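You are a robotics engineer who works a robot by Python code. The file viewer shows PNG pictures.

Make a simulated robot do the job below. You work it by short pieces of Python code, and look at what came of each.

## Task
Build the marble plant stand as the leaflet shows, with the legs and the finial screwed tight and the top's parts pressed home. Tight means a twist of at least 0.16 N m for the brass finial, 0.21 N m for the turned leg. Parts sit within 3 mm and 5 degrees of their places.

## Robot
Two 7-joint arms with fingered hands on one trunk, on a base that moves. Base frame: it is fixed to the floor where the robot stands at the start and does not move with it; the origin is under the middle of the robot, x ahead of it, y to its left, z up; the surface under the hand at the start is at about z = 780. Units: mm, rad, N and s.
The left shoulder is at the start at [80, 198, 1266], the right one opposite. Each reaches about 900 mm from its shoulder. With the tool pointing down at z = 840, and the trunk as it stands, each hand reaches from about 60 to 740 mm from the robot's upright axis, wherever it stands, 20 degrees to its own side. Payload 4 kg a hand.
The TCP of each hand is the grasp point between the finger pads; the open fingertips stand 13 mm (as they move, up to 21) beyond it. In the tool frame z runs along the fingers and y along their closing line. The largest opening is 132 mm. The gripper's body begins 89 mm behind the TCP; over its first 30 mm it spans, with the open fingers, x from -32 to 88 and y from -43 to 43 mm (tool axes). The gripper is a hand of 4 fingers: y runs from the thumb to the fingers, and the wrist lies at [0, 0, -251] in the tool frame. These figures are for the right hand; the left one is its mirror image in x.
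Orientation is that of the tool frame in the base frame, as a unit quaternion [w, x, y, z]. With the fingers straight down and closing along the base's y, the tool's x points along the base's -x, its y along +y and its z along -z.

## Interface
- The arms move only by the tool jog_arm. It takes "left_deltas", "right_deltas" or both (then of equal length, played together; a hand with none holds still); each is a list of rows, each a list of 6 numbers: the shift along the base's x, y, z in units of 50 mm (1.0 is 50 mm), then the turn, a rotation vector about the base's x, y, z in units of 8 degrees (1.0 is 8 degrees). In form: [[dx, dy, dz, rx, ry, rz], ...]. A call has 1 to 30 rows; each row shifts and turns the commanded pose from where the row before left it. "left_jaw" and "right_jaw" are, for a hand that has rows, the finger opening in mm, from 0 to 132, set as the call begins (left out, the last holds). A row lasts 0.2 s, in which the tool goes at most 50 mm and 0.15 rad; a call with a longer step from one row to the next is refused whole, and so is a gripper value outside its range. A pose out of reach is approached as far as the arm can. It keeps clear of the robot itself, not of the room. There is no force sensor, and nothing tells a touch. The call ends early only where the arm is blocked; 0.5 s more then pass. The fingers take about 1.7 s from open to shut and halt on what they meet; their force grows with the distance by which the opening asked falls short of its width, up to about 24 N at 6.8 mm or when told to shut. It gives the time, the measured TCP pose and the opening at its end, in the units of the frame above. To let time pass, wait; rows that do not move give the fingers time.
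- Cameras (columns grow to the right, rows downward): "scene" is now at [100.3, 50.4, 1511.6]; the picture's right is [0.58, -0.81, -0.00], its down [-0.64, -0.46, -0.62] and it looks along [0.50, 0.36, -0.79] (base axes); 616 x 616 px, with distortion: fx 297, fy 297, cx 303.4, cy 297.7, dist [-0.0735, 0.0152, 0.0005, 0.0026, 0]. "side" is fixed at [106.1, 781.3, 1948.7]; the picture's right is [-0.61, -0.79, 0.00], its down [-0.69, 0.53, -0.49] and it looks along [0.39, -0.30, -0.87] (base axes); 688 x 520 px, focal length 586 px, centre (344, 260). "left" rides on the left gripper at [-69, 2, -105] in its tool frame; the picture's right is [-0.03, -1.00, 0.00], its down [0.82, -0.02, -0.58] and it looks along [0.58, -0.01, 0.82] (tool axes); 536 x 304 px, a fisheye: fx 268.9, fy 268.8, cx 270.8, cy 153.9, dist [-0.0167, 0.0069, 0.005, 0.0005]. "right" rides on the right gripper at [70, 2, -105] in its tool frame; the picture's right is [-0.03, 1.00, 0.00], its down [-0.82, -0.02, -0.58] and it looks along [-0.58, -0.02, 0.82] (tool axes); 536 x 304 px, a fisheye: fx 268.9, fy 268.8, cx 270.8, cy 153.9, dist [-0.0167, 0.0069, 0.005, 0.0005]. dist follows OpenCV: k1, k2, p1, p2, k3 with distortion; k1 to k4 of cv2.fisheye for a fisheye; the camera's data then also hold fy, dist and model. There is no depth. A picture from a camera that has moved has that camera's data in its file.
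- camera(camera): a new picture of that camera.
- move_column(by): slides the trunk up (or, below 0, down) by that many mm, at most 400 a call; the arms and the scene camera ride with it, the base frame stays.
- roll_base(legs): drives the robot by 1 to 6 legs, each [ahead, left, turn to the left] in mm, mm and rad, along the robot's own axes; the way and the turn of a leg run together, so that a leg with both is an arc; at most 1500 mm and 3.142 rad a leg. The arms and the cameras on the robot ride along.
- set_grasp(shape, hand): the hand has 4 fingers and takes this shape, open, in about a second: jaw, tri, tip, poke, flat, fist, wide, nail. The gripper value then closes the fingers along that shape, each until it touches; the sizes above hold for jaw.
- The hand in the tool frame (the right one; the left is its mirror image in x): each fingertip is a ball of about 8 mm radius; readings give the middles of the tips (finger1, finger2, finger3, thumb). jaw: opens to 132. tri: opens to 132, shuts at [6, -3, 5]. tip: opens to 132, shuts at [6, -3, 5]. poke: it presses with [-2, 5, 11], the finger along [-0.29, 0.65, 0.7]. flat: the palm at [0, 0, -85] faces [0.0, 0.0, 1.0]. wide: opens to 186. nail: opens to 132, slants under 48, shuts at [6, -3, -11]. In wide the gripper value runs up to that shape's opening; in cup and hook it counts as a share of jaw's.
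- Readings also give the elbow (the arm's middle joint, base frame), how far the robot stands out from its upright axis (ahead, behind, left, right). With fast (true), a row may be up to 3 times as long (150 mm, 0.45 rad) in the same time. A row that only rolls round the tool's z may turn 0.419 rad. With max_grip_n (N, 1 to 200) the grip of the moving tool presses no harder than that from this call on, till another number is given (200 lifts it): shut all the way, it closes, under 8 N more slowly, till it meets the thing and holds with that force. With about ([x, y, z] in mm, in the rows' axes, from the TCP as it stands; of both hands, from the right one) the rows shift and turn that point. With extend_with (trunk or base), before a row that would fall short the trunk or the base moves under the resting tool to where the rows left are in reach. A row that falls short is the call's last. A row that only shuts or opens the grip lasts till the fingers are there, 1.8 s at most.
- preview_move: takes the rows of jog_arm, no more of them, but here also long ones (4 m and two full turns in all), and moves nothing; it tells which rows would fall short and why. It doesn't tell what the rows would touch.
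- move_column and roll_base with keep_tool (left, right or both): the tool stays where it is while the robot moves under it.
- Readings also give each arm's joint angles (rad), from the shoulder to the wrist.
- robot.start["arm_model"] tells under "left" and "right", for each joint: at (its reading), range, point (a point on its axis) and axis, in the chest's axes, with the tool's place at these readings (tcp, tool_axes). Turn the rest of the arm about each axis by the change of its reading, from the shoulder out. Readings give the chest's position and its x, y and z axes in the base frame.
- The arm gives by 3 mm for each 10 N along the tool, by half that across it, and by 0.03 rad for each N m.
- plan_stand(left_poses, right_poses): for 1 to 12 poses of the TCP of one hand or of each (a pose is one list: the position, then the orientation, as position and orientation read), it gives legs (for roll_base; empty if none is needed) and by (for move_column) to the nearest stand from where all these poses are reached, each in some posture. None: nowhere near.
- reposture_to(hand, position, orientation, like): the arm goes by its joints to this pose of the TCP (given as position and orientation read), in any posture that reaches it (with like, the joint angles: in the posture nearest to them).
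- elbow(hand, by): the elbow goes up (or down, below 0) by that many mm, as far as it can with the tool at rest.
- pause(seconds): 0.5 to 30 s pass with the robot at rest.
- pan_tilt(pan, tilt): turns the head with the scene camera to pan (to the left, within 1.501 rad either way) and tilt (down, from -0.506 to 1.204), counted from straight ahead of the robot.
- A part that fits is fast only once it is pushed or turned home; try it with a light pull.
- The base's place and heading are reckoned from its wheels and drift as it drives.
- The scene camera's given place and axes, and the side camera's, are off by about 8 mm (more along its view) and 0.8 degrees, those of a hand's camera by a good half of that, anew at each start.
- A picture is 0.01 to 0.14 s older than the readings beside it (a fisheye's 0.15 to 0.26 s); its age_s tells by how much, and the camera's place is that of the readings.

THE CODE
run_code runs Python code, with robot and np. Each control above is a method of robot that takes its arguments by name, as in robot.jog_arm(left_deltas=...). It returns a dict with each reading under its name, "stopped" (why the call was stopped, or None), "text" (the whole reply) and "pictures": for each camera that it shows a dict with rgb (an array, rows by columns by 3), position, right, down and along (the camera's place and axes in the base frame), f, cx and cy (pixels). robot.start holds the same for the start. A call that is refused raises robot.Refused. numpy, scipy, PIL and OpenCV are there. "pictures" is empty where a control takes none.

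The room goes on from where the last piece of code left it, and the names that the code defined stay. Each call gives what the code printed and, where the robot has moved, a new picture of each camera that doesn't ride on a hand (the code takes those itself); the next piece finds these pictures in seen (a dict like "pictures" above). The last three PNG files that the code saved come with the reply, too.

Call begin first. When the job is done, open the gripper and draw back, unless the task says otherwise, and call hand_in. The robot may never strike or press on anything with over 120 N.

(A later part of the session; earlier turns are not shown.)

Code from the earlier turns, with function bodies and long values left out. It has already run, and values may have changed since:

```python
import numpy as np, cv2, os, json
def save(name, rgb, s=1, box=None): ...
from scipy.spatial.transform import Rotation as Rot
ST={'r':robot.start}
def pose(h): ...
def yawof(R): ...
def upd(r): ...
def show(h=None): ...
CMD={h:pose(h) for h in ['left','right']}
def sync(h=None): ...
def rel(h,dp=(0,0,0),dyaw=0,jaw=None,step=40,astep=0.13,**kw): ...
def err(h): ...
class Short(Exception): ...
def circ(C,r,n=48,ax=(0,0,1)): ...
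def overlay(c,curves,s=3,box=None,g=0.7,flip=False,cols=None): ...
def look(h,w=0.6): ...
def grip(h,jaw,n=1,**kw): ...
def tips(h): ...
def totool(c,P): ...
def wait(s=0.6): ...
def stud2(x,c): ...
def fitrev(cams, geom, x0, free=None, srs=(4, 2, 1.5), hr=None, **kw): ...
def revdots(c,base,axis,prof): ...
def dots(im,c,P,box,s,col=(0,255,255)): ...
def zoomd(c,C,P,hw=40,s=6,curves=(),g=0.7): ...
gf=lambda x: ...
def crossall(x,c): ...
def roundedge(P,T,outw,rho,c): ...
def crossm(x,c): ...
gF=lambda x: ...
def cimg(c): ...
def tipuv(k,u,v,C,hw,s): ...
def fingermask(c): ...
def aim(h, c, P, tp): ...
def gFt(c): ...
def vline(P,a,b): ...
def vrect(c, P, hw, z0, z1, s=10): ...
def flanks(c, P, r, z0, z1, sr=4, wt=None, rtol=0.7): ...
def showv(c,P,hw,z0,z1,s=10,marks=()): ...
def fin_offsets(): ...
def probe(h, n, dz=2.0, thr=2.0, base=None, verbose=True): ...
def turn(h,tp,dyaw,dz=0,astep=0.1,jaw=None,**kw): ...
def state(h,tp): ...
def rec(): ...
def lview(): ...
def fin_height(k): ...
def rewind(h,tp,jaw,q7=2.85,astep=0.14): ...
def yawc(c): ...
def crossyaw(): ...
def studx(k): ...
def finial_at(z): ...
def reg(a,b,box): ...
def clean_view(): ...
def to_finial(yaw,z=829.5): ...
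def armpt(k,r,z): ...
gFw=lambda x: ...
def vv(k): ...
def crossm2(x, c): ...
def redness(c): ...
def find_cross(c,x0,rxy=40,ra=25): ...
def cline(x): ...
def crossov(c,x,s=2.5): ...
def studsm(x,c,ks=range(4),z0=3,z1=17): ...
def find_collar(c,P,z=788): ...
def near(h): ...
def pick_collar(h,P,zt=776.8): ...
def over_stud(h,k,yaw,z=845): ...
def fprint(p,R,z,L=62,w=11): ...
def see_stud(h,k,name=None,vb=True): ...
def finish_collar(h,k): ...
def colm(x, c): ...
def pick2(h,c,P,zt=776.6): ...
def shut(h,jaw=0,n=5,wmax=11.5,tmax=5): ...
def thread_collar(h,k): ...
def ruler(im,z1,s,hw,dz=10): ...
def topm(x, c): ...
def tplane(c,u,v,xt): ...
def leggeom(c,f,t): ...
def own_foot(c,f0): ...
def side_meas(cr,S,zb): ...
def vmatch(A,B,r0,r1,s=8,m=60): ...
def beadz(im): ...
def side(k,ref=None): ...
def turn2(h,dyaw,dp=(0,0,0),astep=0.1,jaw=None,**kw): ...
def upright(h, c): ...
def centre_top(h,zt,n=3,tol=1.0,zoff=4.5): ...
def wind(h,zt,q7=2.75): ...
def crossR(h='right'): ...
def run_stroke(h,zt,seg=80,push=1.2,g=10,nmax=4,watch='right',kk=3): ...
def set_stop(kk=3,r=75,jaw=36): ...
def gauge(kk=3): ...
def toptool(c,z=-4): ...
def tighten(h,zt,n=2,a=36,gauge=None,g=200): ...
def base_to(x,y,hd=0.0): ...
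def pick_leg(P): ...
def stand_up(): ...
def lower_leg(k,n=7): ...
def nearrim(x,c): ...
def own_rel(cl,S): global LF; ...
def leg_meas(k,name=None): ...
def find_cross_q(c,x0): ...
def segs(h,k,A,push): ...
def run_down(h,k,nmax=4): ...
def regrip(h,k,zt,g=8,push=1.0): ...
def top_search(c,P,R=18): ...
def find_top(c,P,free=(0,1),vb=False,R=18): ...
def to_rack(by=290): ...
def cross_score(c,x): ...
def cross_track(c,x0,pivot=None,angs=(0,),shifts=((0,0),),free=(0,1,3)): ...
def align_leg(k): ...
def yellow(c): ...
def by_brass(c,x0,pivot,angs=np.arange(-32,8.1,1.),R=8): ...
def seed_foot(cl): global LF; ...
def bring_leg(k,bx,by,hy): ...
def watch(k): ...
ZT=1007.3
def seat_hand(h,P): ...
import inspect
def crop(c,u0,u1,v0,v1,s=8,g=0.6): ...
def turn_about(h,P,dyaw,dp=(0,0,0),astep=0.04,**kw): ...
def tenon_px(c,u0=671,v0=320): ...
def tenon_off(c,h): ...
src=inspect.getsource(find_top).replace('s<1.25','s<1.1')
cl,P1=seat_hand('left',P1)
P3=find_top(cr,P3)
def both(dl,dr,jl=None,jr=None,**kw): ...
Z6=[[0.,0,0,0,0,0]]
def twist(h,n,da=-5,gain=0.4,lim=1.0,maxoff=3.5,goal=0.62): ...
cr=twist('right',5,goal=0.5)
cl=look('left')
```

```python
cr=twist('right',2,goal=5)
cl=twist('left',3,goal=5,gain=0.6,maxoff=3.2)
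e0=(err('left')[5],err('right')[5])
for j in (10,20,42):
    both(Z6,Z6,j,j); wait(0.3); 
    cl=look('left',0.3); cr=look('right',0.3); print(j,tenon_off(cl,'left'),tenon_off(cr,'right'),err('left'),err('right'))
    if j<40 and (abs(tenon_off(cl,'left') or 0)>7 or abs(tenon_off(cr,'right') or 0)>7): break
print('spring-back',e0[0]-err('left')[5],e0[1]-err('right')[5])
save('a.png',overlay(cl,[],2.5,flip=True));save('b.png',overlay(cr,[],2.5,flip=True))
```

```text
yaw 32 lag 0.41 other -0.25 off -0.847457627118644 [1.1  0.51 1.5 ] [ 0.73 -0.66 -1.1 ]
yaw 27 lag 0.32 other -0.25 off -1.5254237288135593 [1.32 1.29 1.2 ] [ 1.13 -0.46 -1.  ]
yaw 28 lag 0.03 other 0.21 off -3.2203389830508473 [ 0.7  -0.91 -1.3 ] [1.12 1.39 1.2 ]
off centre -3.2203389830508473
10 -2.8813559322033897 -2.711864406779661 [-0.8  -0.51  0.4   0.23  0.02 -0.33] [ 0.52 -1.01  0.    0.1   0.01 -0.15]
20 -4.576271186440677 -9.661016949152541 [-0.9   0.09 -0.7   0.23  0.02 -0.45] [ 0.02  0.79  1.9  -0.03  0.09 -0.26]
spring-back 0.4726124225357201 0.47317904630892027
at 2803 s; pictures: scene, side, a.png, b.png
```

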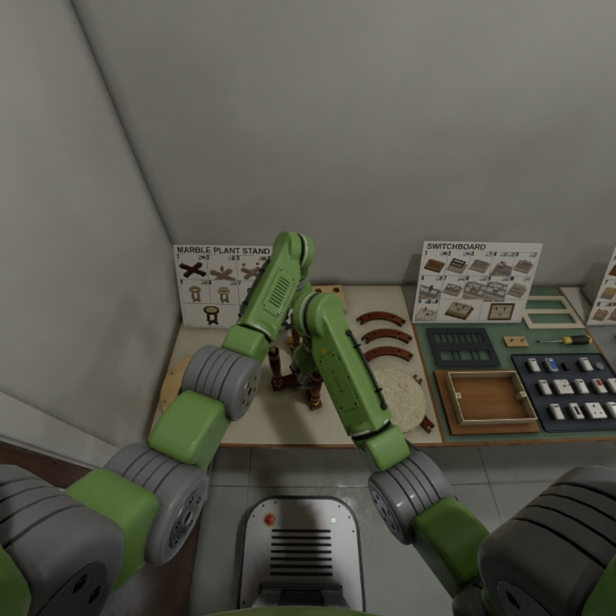

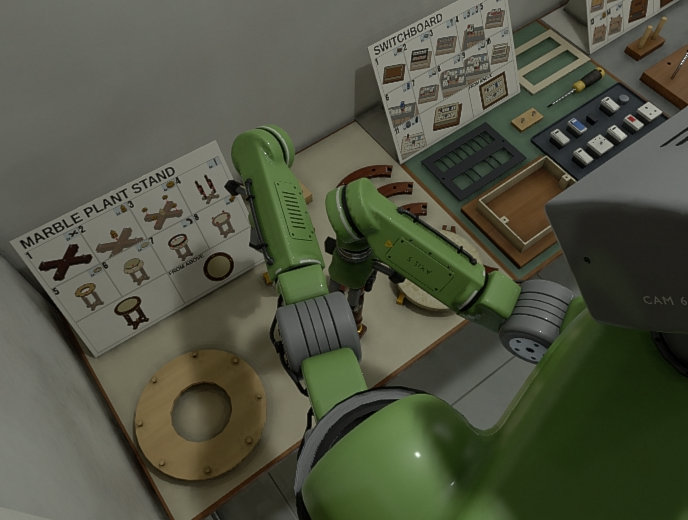

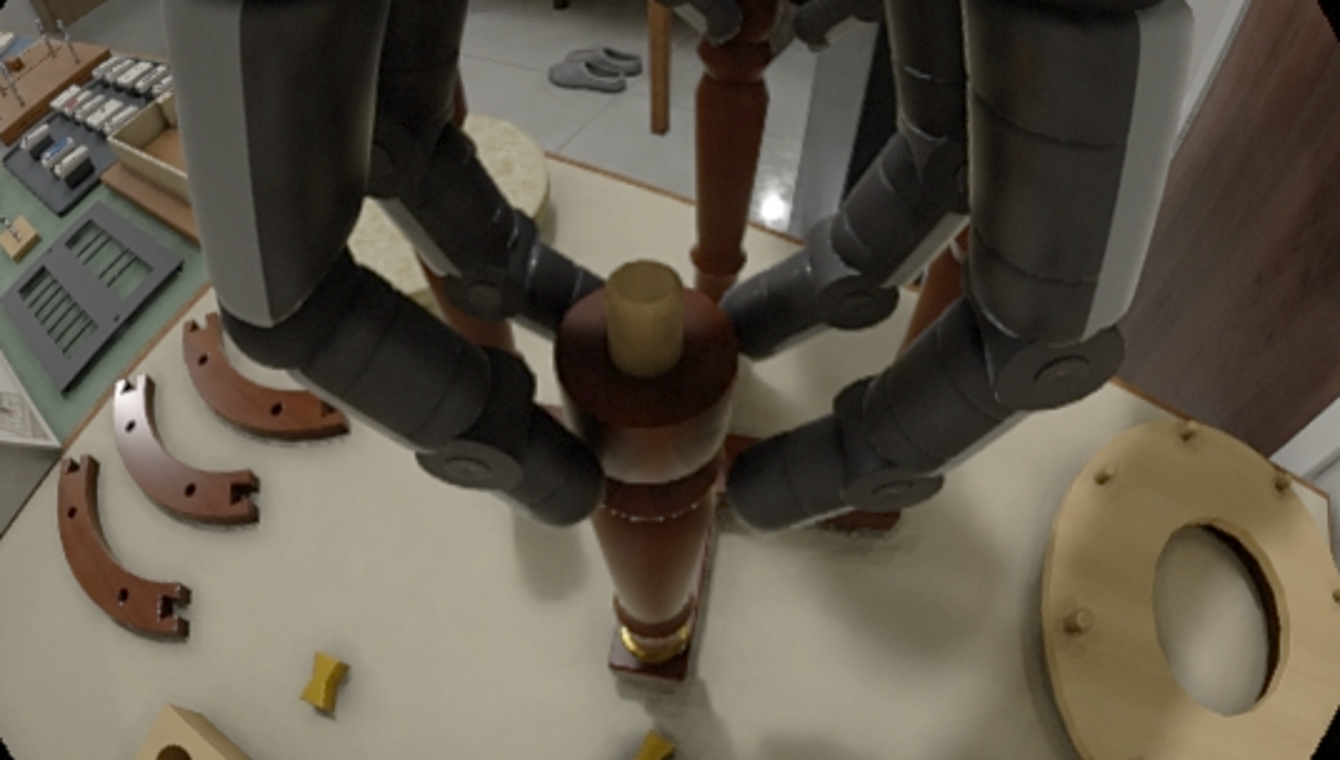

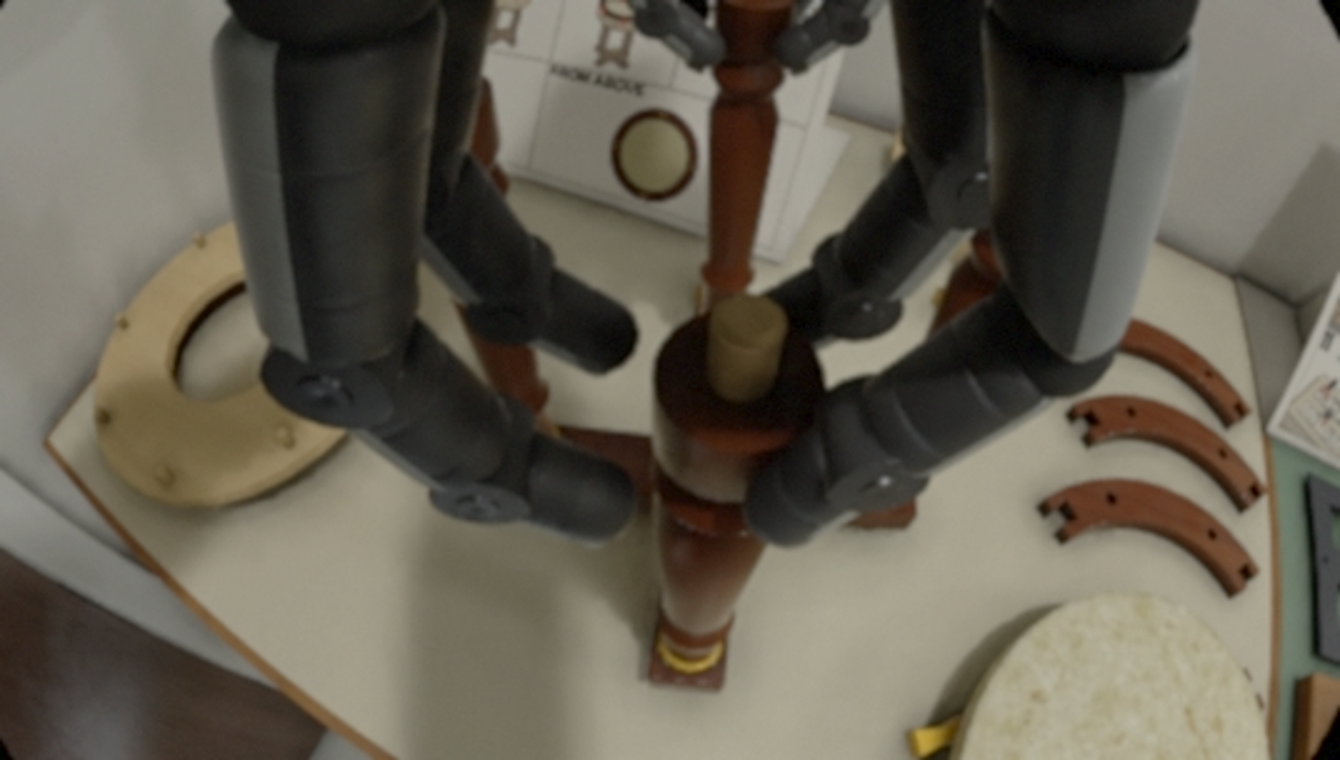

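```python
print(np.round(tips('right'),1).tolist())
for j in (28,36):
    both(Z6,Z6,j,j); wait(0.3); 
    cl=look('left',0.3); cr=look('right',0.3); print(j,tenon_px(cl,650,320),tenon_px(cr,750,330),err('left'),err('right'),np.round(tips('right')[2:],1).tolist())
    if tenon_px(cr,750,330)[0]>770: break
save('a.png',overlay(cl,[],2.5,flip=True));save('b.png',overlay(cr,[],2.5,flip=True))
```

```text
[[18.5, 16.6, 5.8], [-18.5, 17.1, 5.2], [-17.7, -16.2, 5.8], [20.4, -16.8, 3.7]]
28 [639.0, 306.0, 893] [766.0, 323.0, 564] [-1.2   0.09 -0.6   0.23  0.02 -0.33] [-0.18  0.59  2.1  -0.17  0.18 -0.26] [[-18.0, -20.0, 4.9], [20.0, -21.3, 5.4]]
36 [641.0, 304.0, 872] [761.0, 327.0, 570] [-1.2  -0.01 -0.6   0.23  0.02 -0.33] [-0.28  0.29  1.   -0.01 -0.02 -0.26] [[-17.9, -22.1, 5.2], [18.4, -23.7, 5.2]]
at 2809 s; pictures: scene, side, a.png, b.png
```

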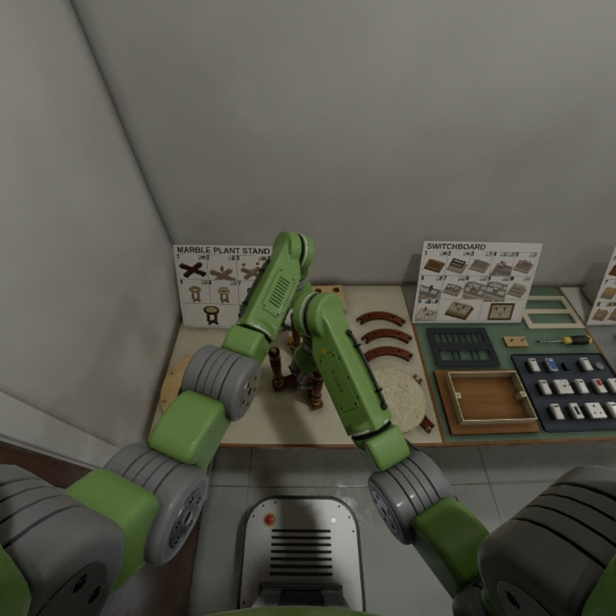

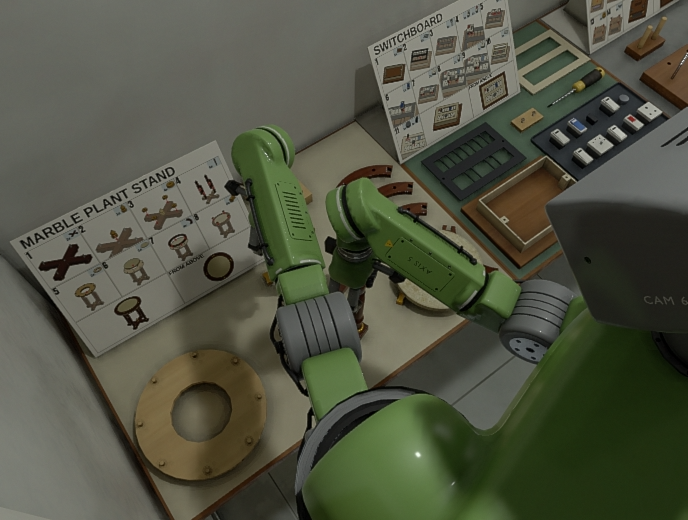

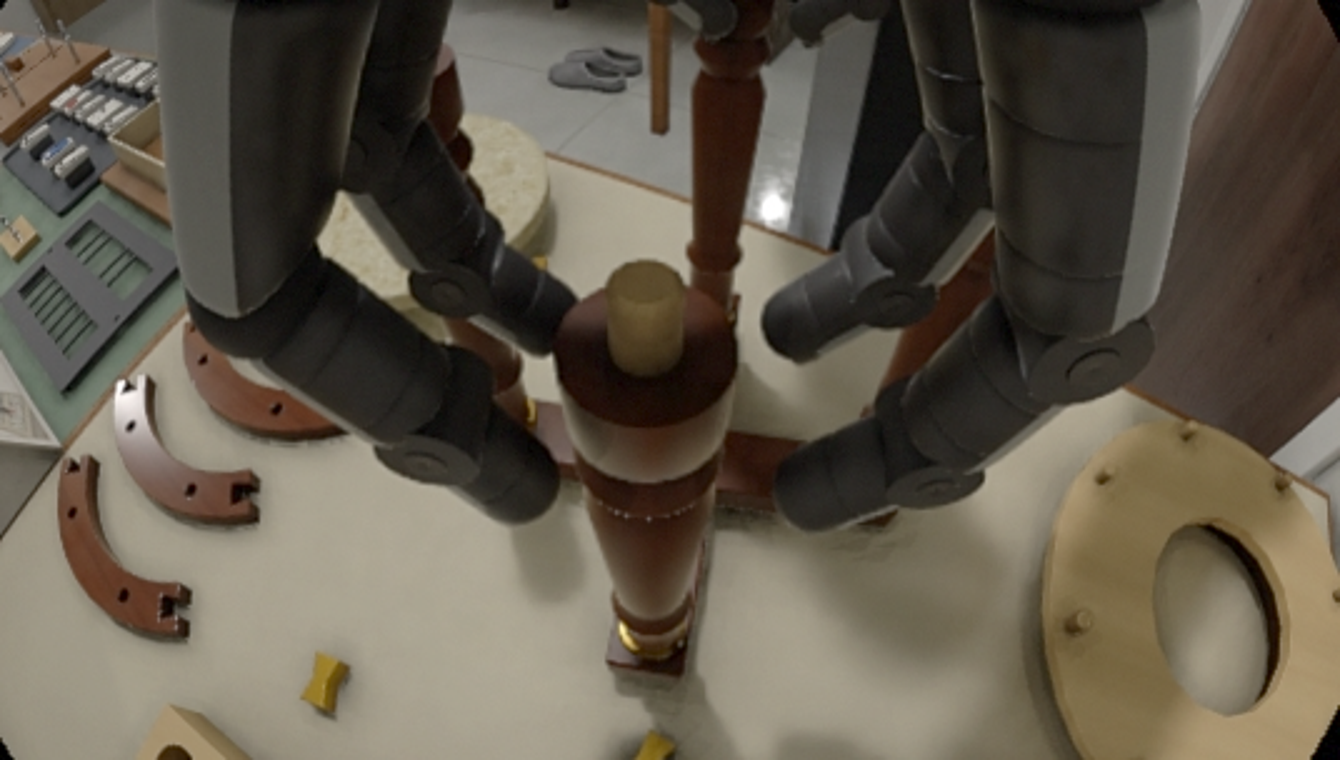

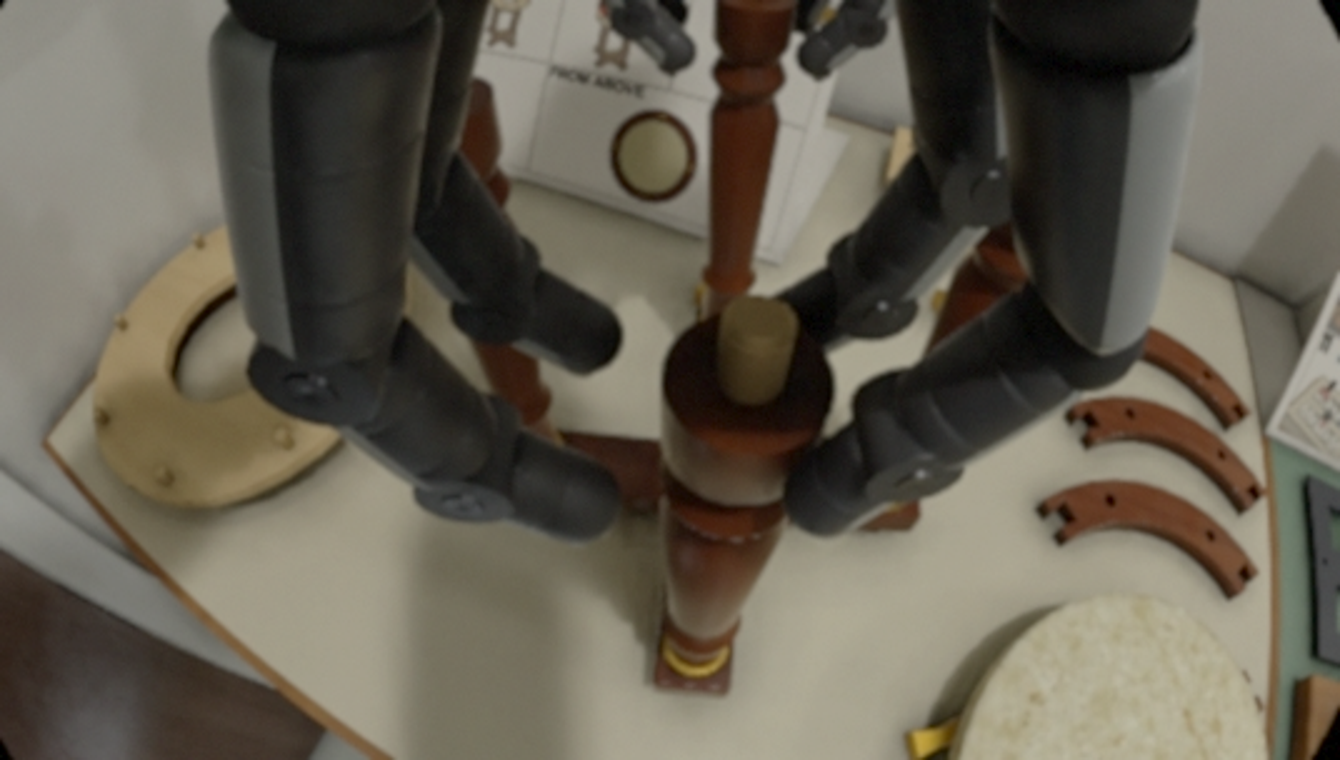

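```python
both(Z6,Z6,46,46); wait(0.4)
for h in ('right','left'):
    c=look(h); P=find_top(c,[*c['kp'][:2],ZT]); d=P-c['kp']; print(h,d)
    rel(h,[d[0],d[1],0],step=3)
    turn2(h,72-yawof(CMD[h][1]),astep=0.1)
    c,P=centre_top(h,ZT,zoff=5); print(totool(c,P))
B={}
for h in ('right','left'):
    b=[]
    for i in range(3): turn2(h,-4,astep=0.03); wait(0.5); b.append(err(h)[5])
    B[h]=np.mean(b); print(h,'free lag',np.round(b,2))
    c,P=centre_top(h,ZT,zoff=5); print(totool(c,P)); save('a.png' if h=='left' else 'b.png',overlay(c,[circ(P,15)],2.5,flip=True))
```

```text
right [  3.08 -12.03   5.07]
[-0.53  0.15 -4.36]
left [-0.58 -7.11  6.27]
[-1.24 -0.92 -4.57]
right free lag [ 0.08  0.11 -0.16]
[-0.21 -1.   -5.12]
left free lag [-0.17 -0.24 -0.15]
[ 0.69 -0.51 -5.76]
at 2836 s; pictures: scene, side, b.png, a.png
```

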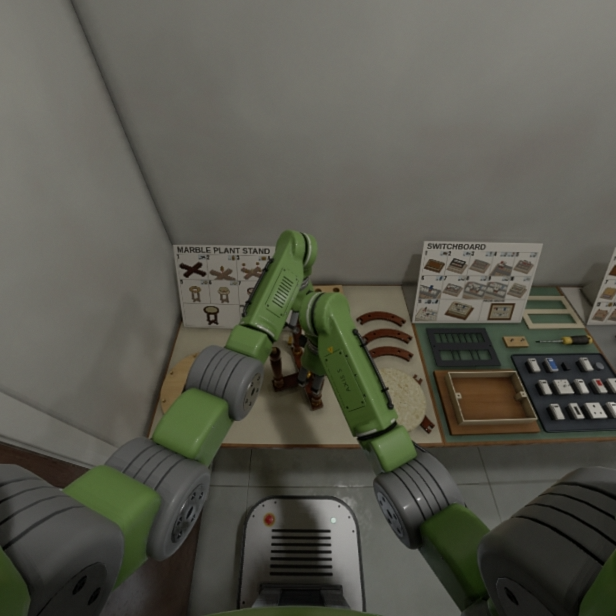

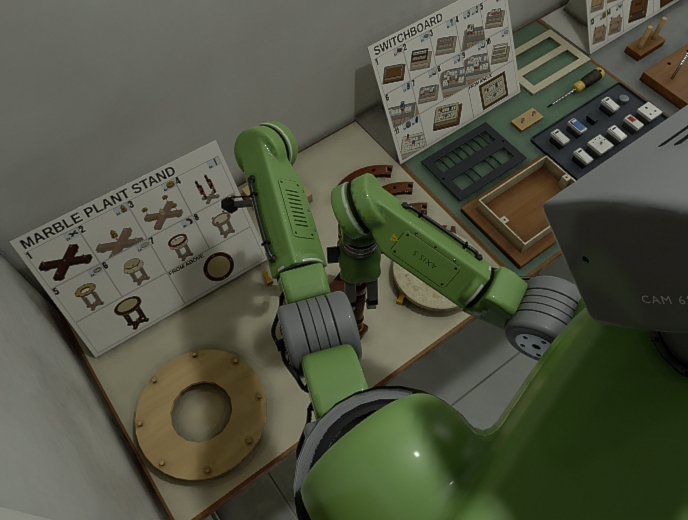

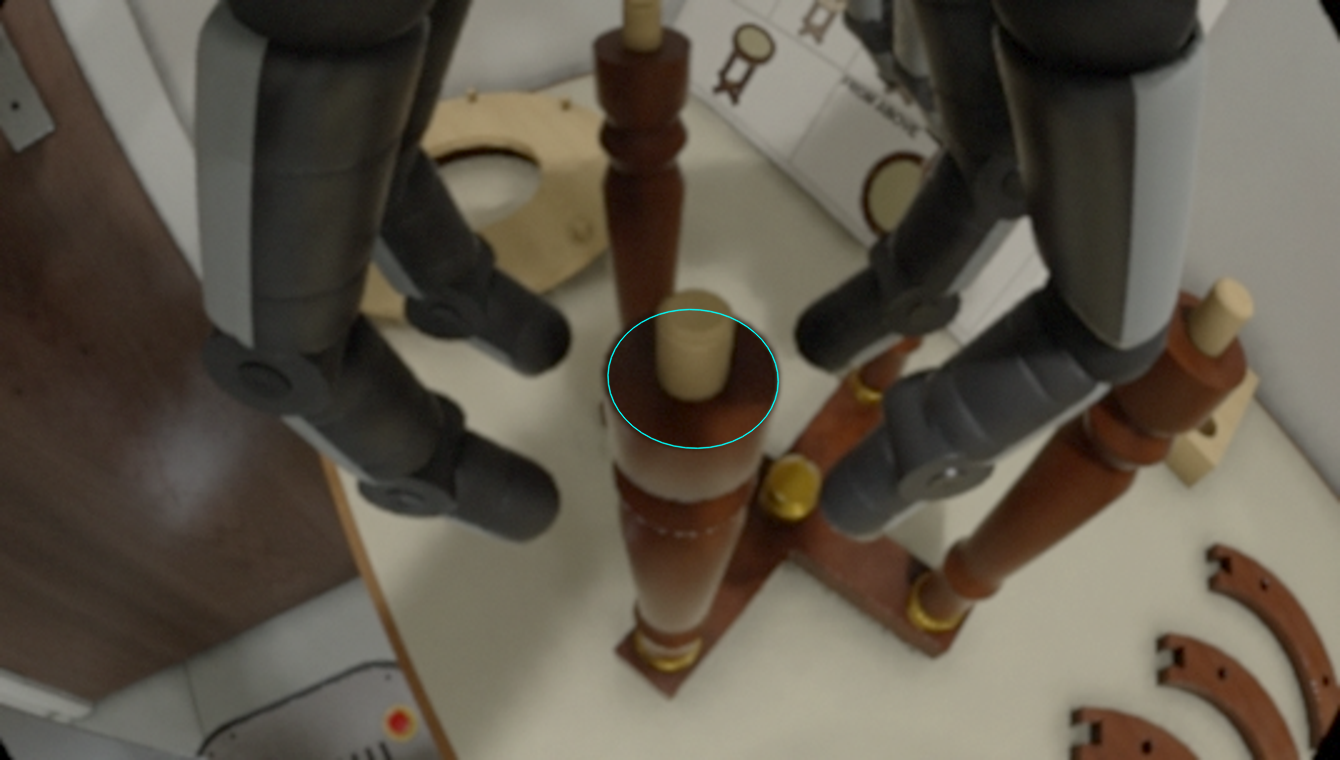

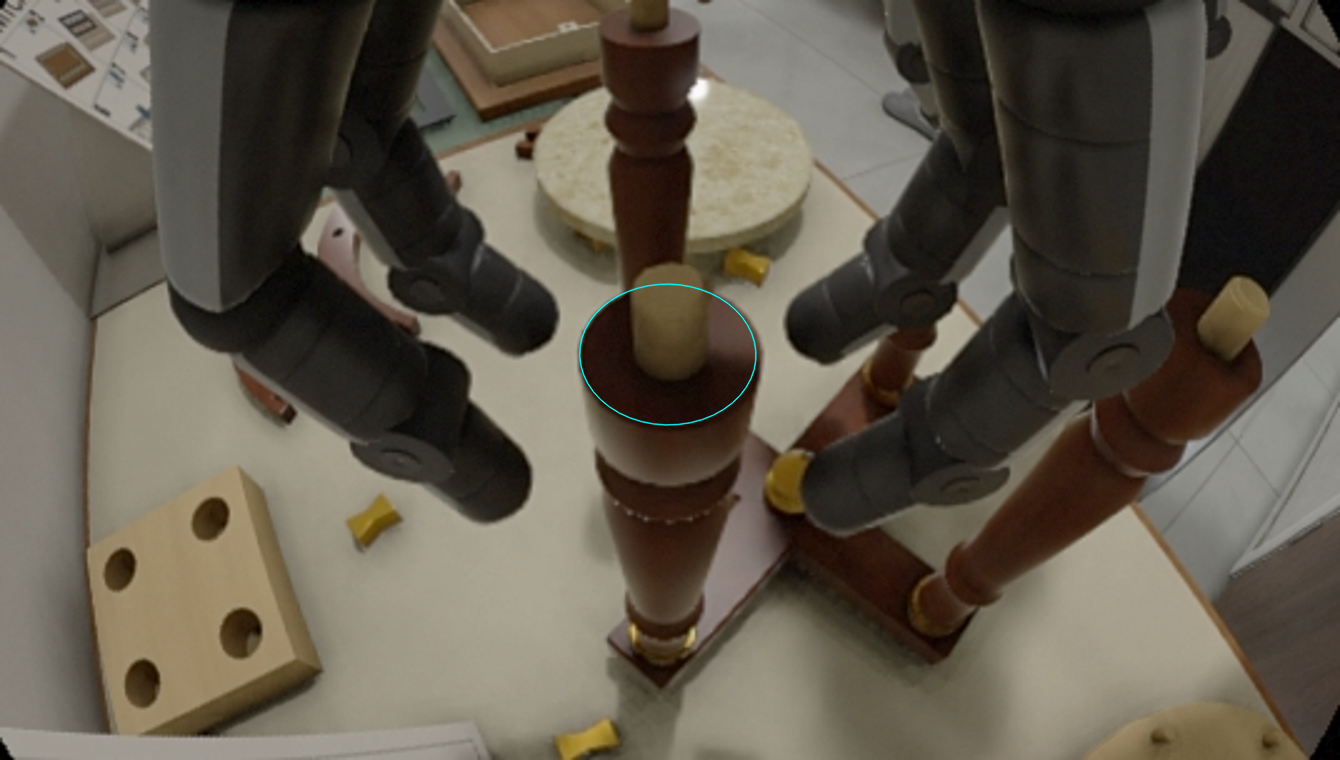

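```python
both(Z6,Z6,0,0,max_grip_n=10); wait(1.5); both(Z6,Z6,0,0,max_grip_n=24); wait(1.0)
cl=look('left'); cr=look('right'); print(ST['r']['left_width'],ST['r']['right_width'],tenon_off(cl,'left'),tenon_off(cr,'right'),err('left'),err('right'))
for i in range(6):
    rows=[[0.,0,0,0,0,-4/8/3]]*3
    both(rows,rows); cl=look('left'); cr=look('right',0.0)
    ol,orr=tenon_off(cl,'left'),tenon_off(cr,'right')
    print('N m left %.2f right %.2f'%tuple(np.radians(err(h)[5]-B[h])/0.03 for h in('left','right')),ol,orr,err('left')[:3],err('right')[:3])
    if ol is None or orr is None or max(abs(ol),abs(orr))>3: break
save('a.png',overlay(cl,[],2.5,flip=True));save('b.png',overlay(cr,[],2.5,flip=True))
```

```text
2.6 3.6 -2.8813559322033897 -3.0508474576271185 [ 1.19  0.55 -2.53  0.09  0.31 -0.1 ] [ 1.32 -1.   -0.15  0.    0.   -0.16]
N m left 0.08 right 0.20 -2.542372881355932 -3.0508474576271185 [ 1.19  0.35 -2.53] [ 0.22 -0.4   0.55]
at 2844 s; pictures: scene, side, a.png, b.png
```

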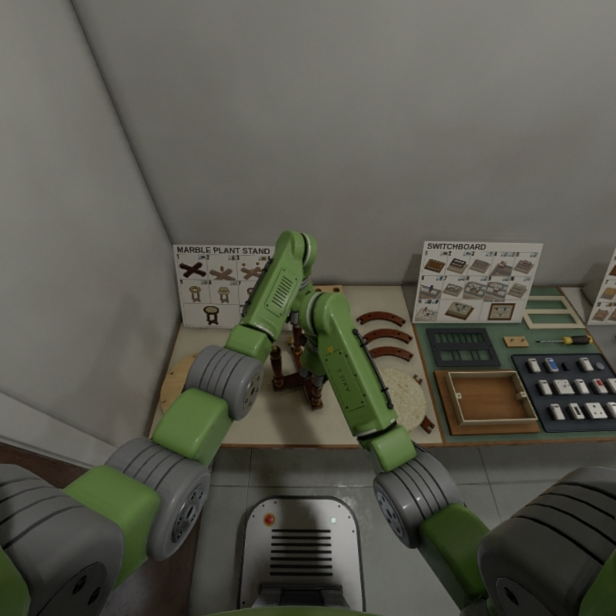

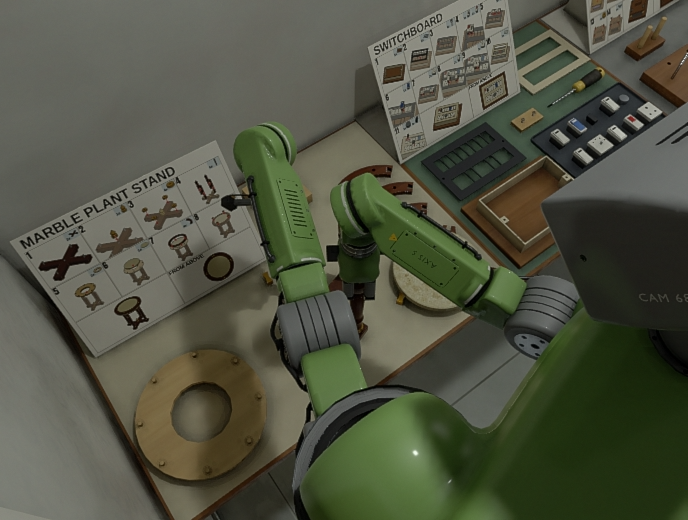

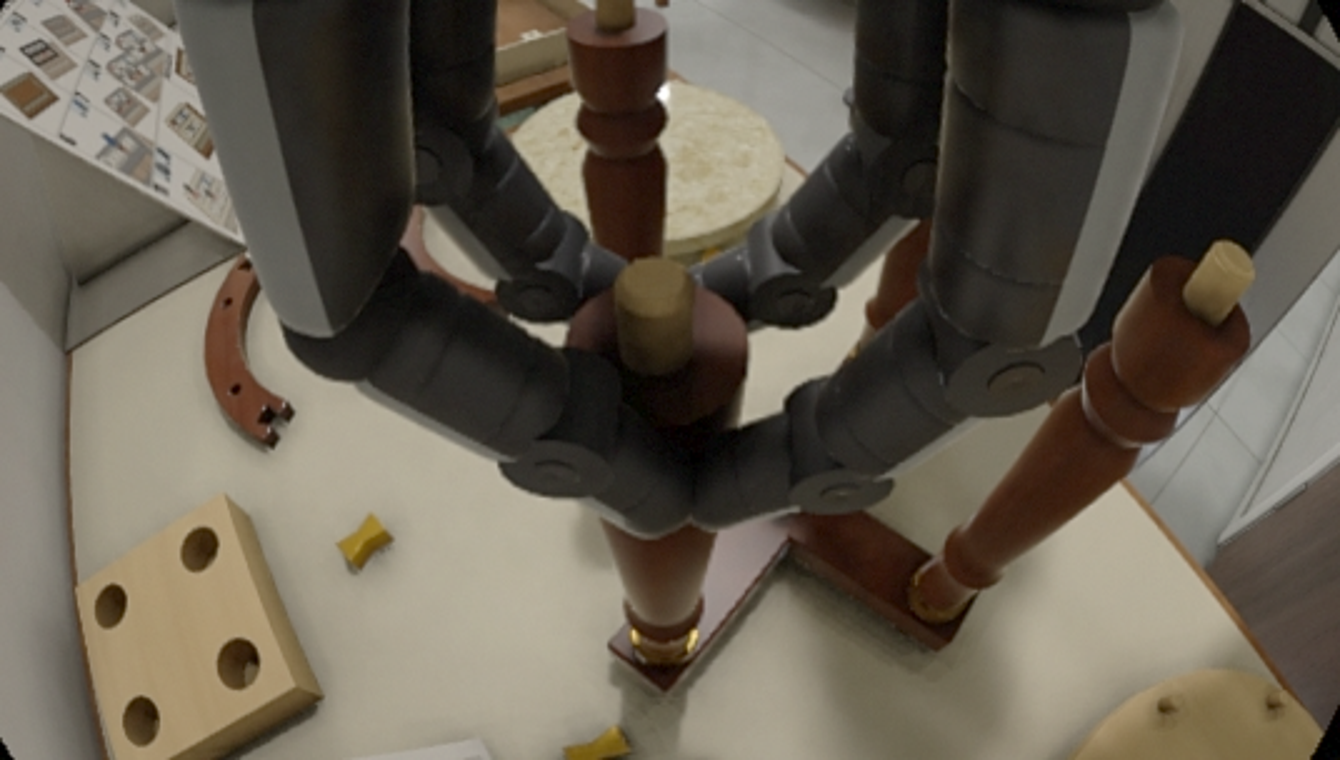

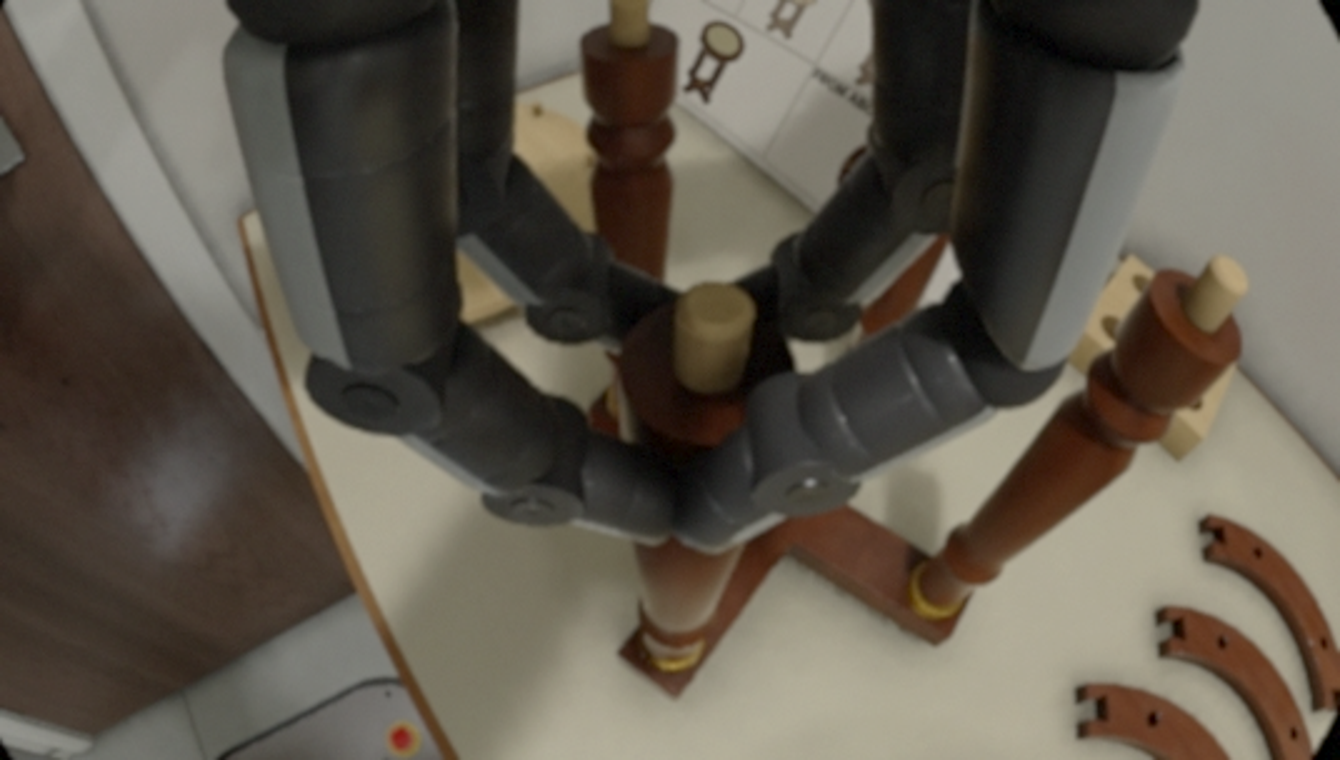

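```python
for i in range(4):
    rows=[[0.,0,0,0,0,-4/8/3]]*3
    both(rows,rows); cl=look('left'); cr=look('right',0.0)
    ol,orr=tenon_off(cl,'left'),tenon_off(cr,'right')
    print('N m left %.2f right %.2f'%tuple(np.radians(err(h)[5]-B[h])/0.03 for h in('left','right')),ol,orr,err('left')[:3],err('right')[:3])
    if ol is None or orr is None or max(abs(ol),abs(orr))>4.2: break
save('a.png',overlay(cl,[],2.5,flip=True));save('b.png',overlay(cr,[],2.5,flip=True))
```

```text
N m left 0.08 right 0.20 -2.8813559322033897 -4.067796610169491 [ 1.29  0.25 -2.53] [ 0.22 -0.1   0.85]
N m left 0.20 right 0.29 -2.542372881355932 -3.559322033898305 [ 0.79 -0.05 -2.33] [-0.18  0.    0.45]
N m left 0.20 right 0.38 -3.0508474576271185 -3.389830508474576 [ 0.99  0.35 -2.43] [ 0.52 -0.1   0.75]
N m left 0.25 right 0.49 -4.23728813559322 -4.406779661016949 [-0.21  0.05  0.87] [ 0.52 -0.1   0.95]
at 2850 s; pictures: scene, side, a.png, b.png
```

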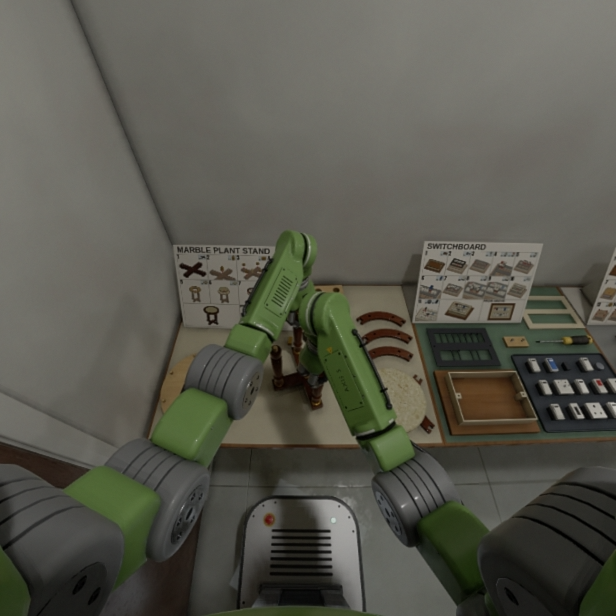

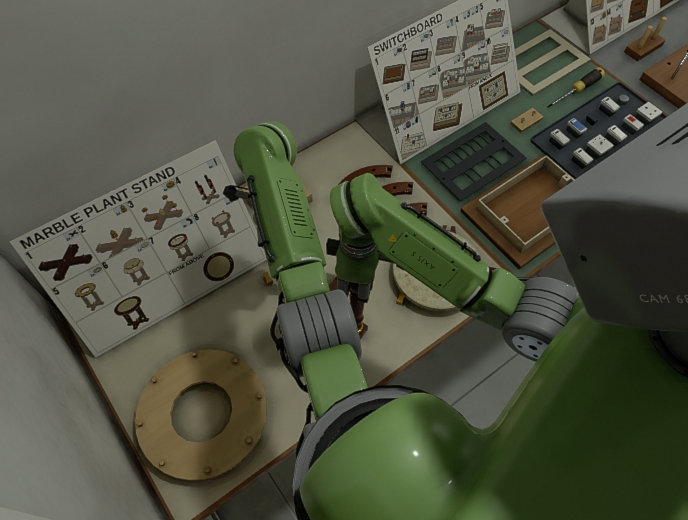

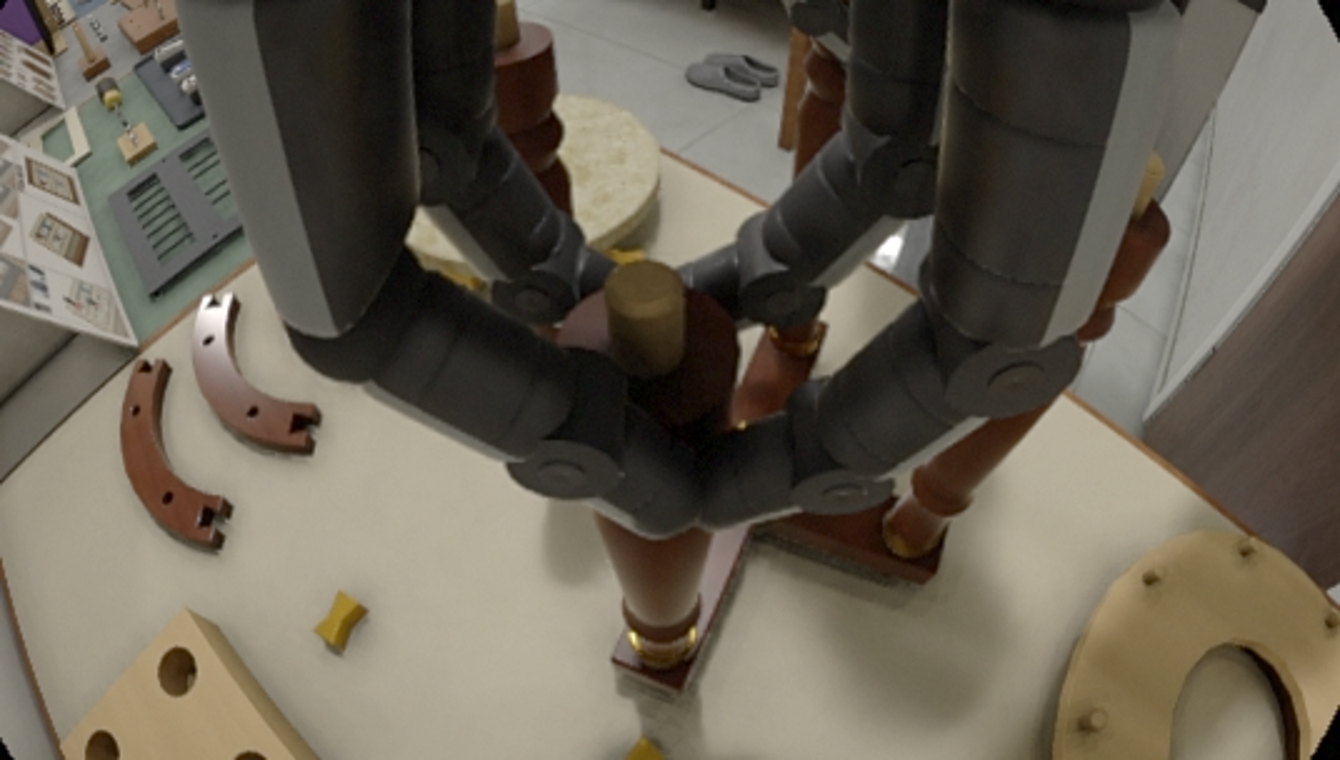

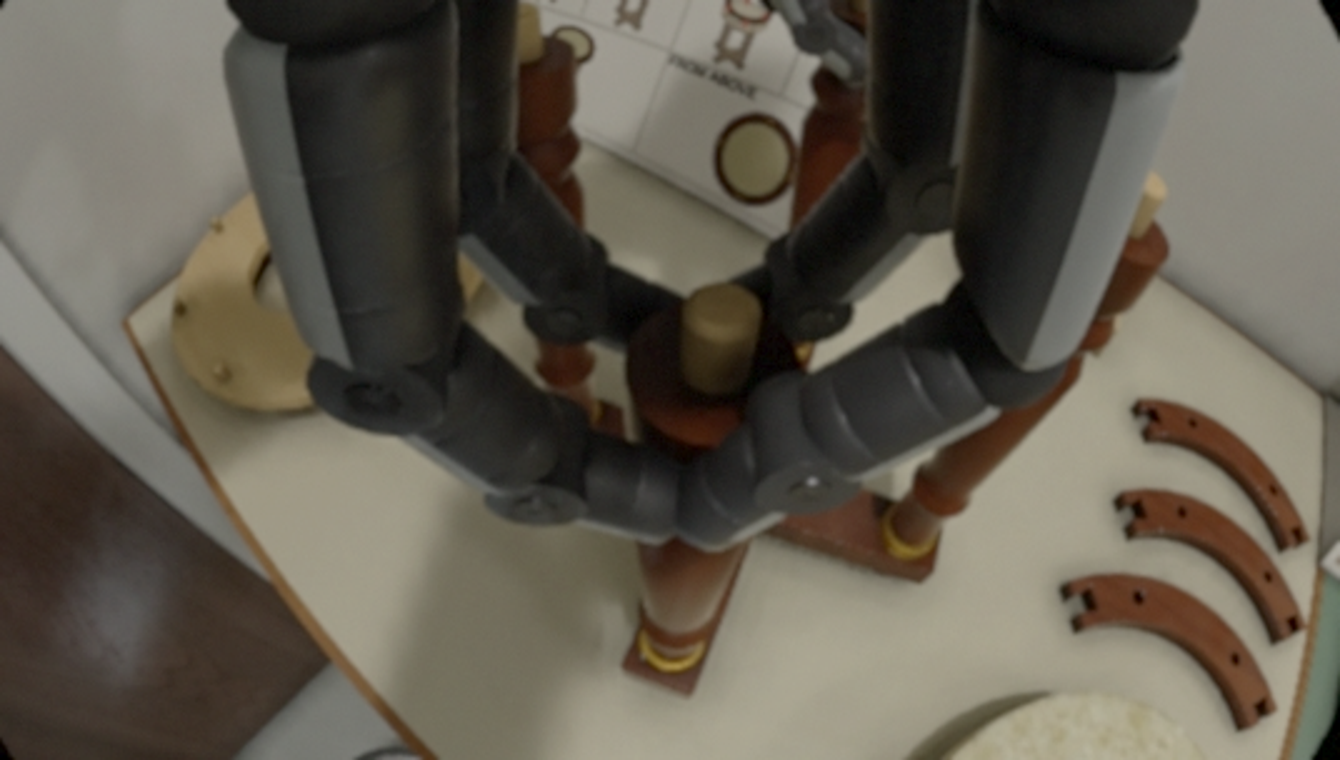

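```python
e0=(err('left')[5],err('right')[5])
both([[0.,0,0,0,0,1.5/8]],[[0.,0,0,0,0,2/8]]); wait(0.3); print('unwound',err('left')[5],err('right')[5])
for j in (10,20,30,46):
    both(Z6,Z6,j,j); wait(0.3); 
    cl=look('left',0.3); cr=look('right',0.0); ol,orr=tenon_px(cl,650,320),tenon_px(cr,740,330); print(j,ol,orr,err('left'),err('right'))
    if j<40 and (ol is None or orr is None or ol[0]<669-5.9*(j/2+4) or orr[0]>695+5.9*(j/2+4)): print('dragged'); break
save('a.png',overlay(cl,[],2.5,flip=True));save('b.png',overlay(cr,[],2.5,flip=True))
```

```text
unwound -0.17375067361032362 0.09142456680657465
10 [660.0, 305.0, 843] [753.0, 324.0, 537] [-0.61  0.15  0.17 -0.03  0.09 -0.43] [ 0.62  0.5   0.95  0.08  0.27 -0.42]
dragged
at 2854 s; pictures: scene, side, a.png, b.png
```

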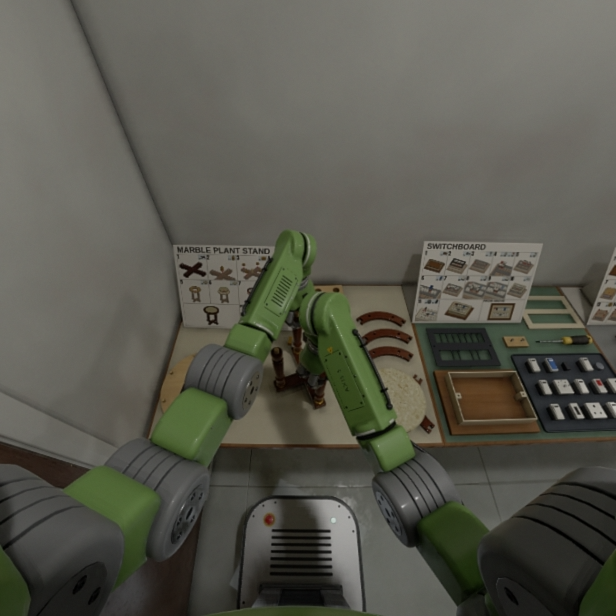

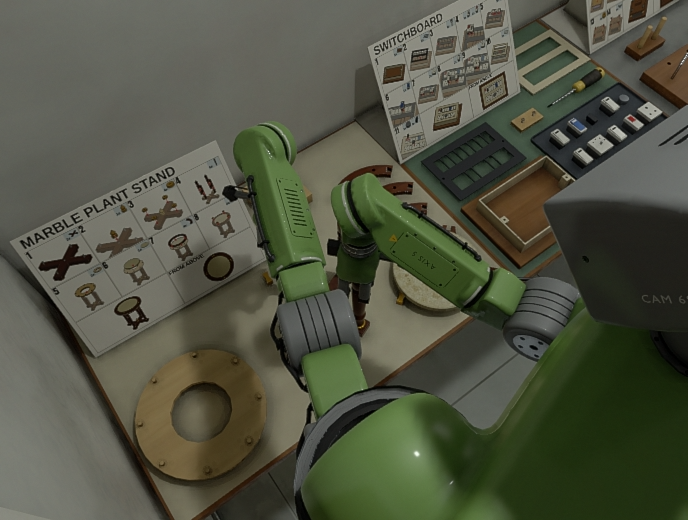

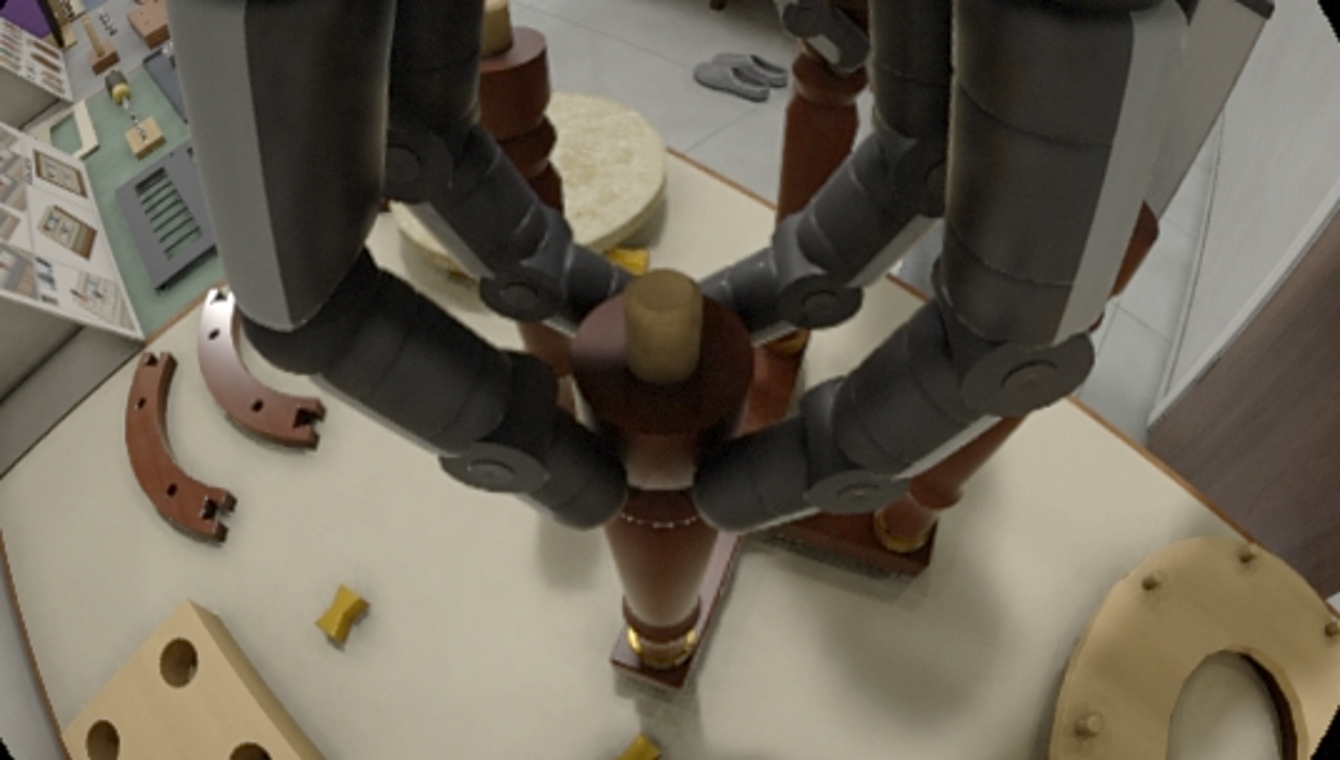

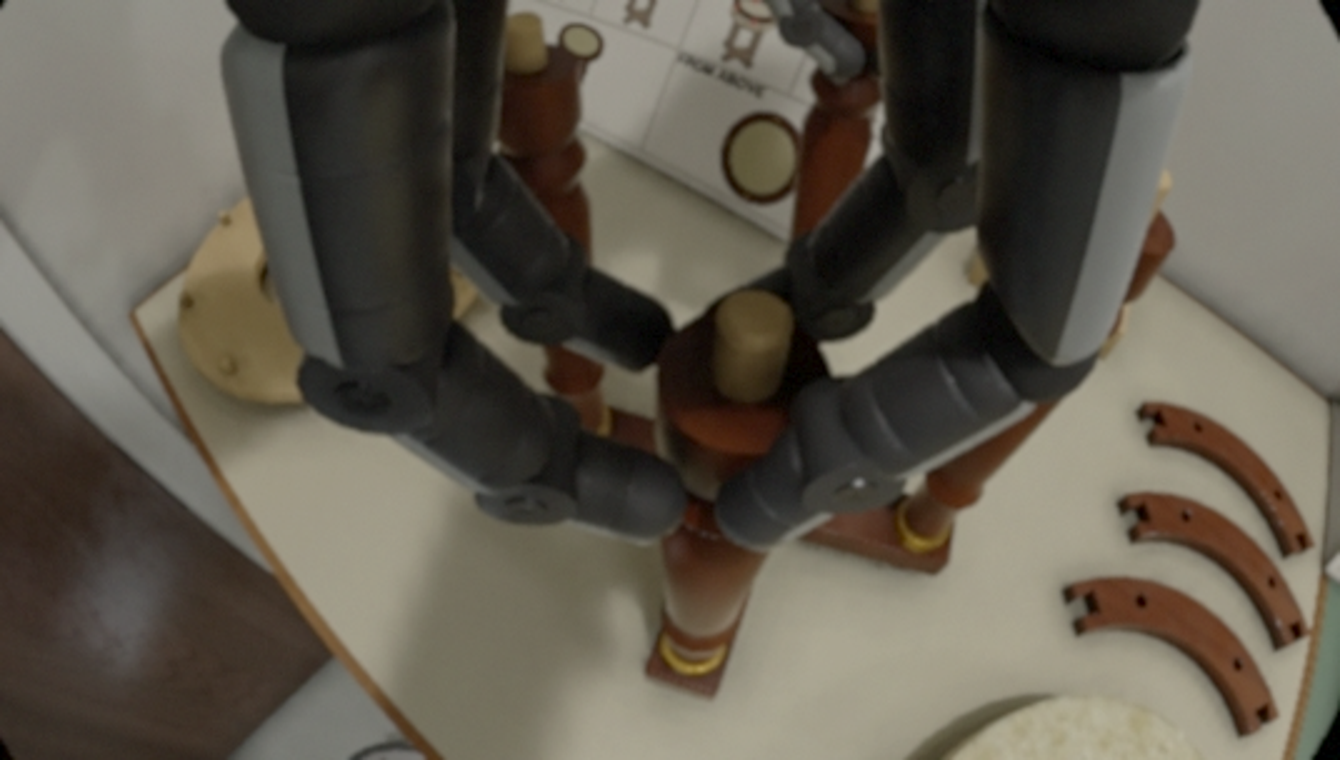

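```python
for j in (18,26,34,44):
    grip('right',j); wait(0.3); cr=look('right',0.2); orr=tenon_px(cr,770,330); print(j,orr,err('left'),err('right'),np.round(tips('right')[2:],1).tolist())
    if orr is None or orr[0]>695+5.9*(j/2+8): print('dragged'); break
cl=look('left')
save('a.png',overlay(cl,[],2.5,flip=True));save('b.png',overlay(cr,[],2.5,flip=True))
```

```text
18 [781.0, 324.0, 388] [-0.21 -0.15  0.87 -0.08  0.19 -0.39] [-2.18 -0.1   0.55  0.02  0.12 -0.42] [[-18.9, -15.8, 5.1], [19.2, -17.1, 6.5]]
26 [791.0, 325.0, 548] [ 0.09  1.25  1.37 -0.03  0.09 -0.28] [-1.28 -1.4  -0.05  0.31 -0.01 -0.16] [[-17.9, -17.8, 4.1], [19.9, -18.9, 4.3]]
34 [770.0, 341.0, 799] [-0.01 -0.45 -0.93 -0.03  0.09 -0.54] [ 0.62 -1.2   2.15  0.14 -0.2  -0.27] [[-18.4, -26.2, 4.8], [16.3, -29.0, 6.2]]
44 [774.0, 341.0, 833] [-0.11 -0.05 -0.93 -0.03  0.09 -0.54] [ 0.62 -0.9   3.15  0.1  -0.09  0.05] [[-18.2, -29.3, 6.0], [18.6, -29.8, 3.5]]
at 2864 s; pictures: scene, side, a.png, b.png
```

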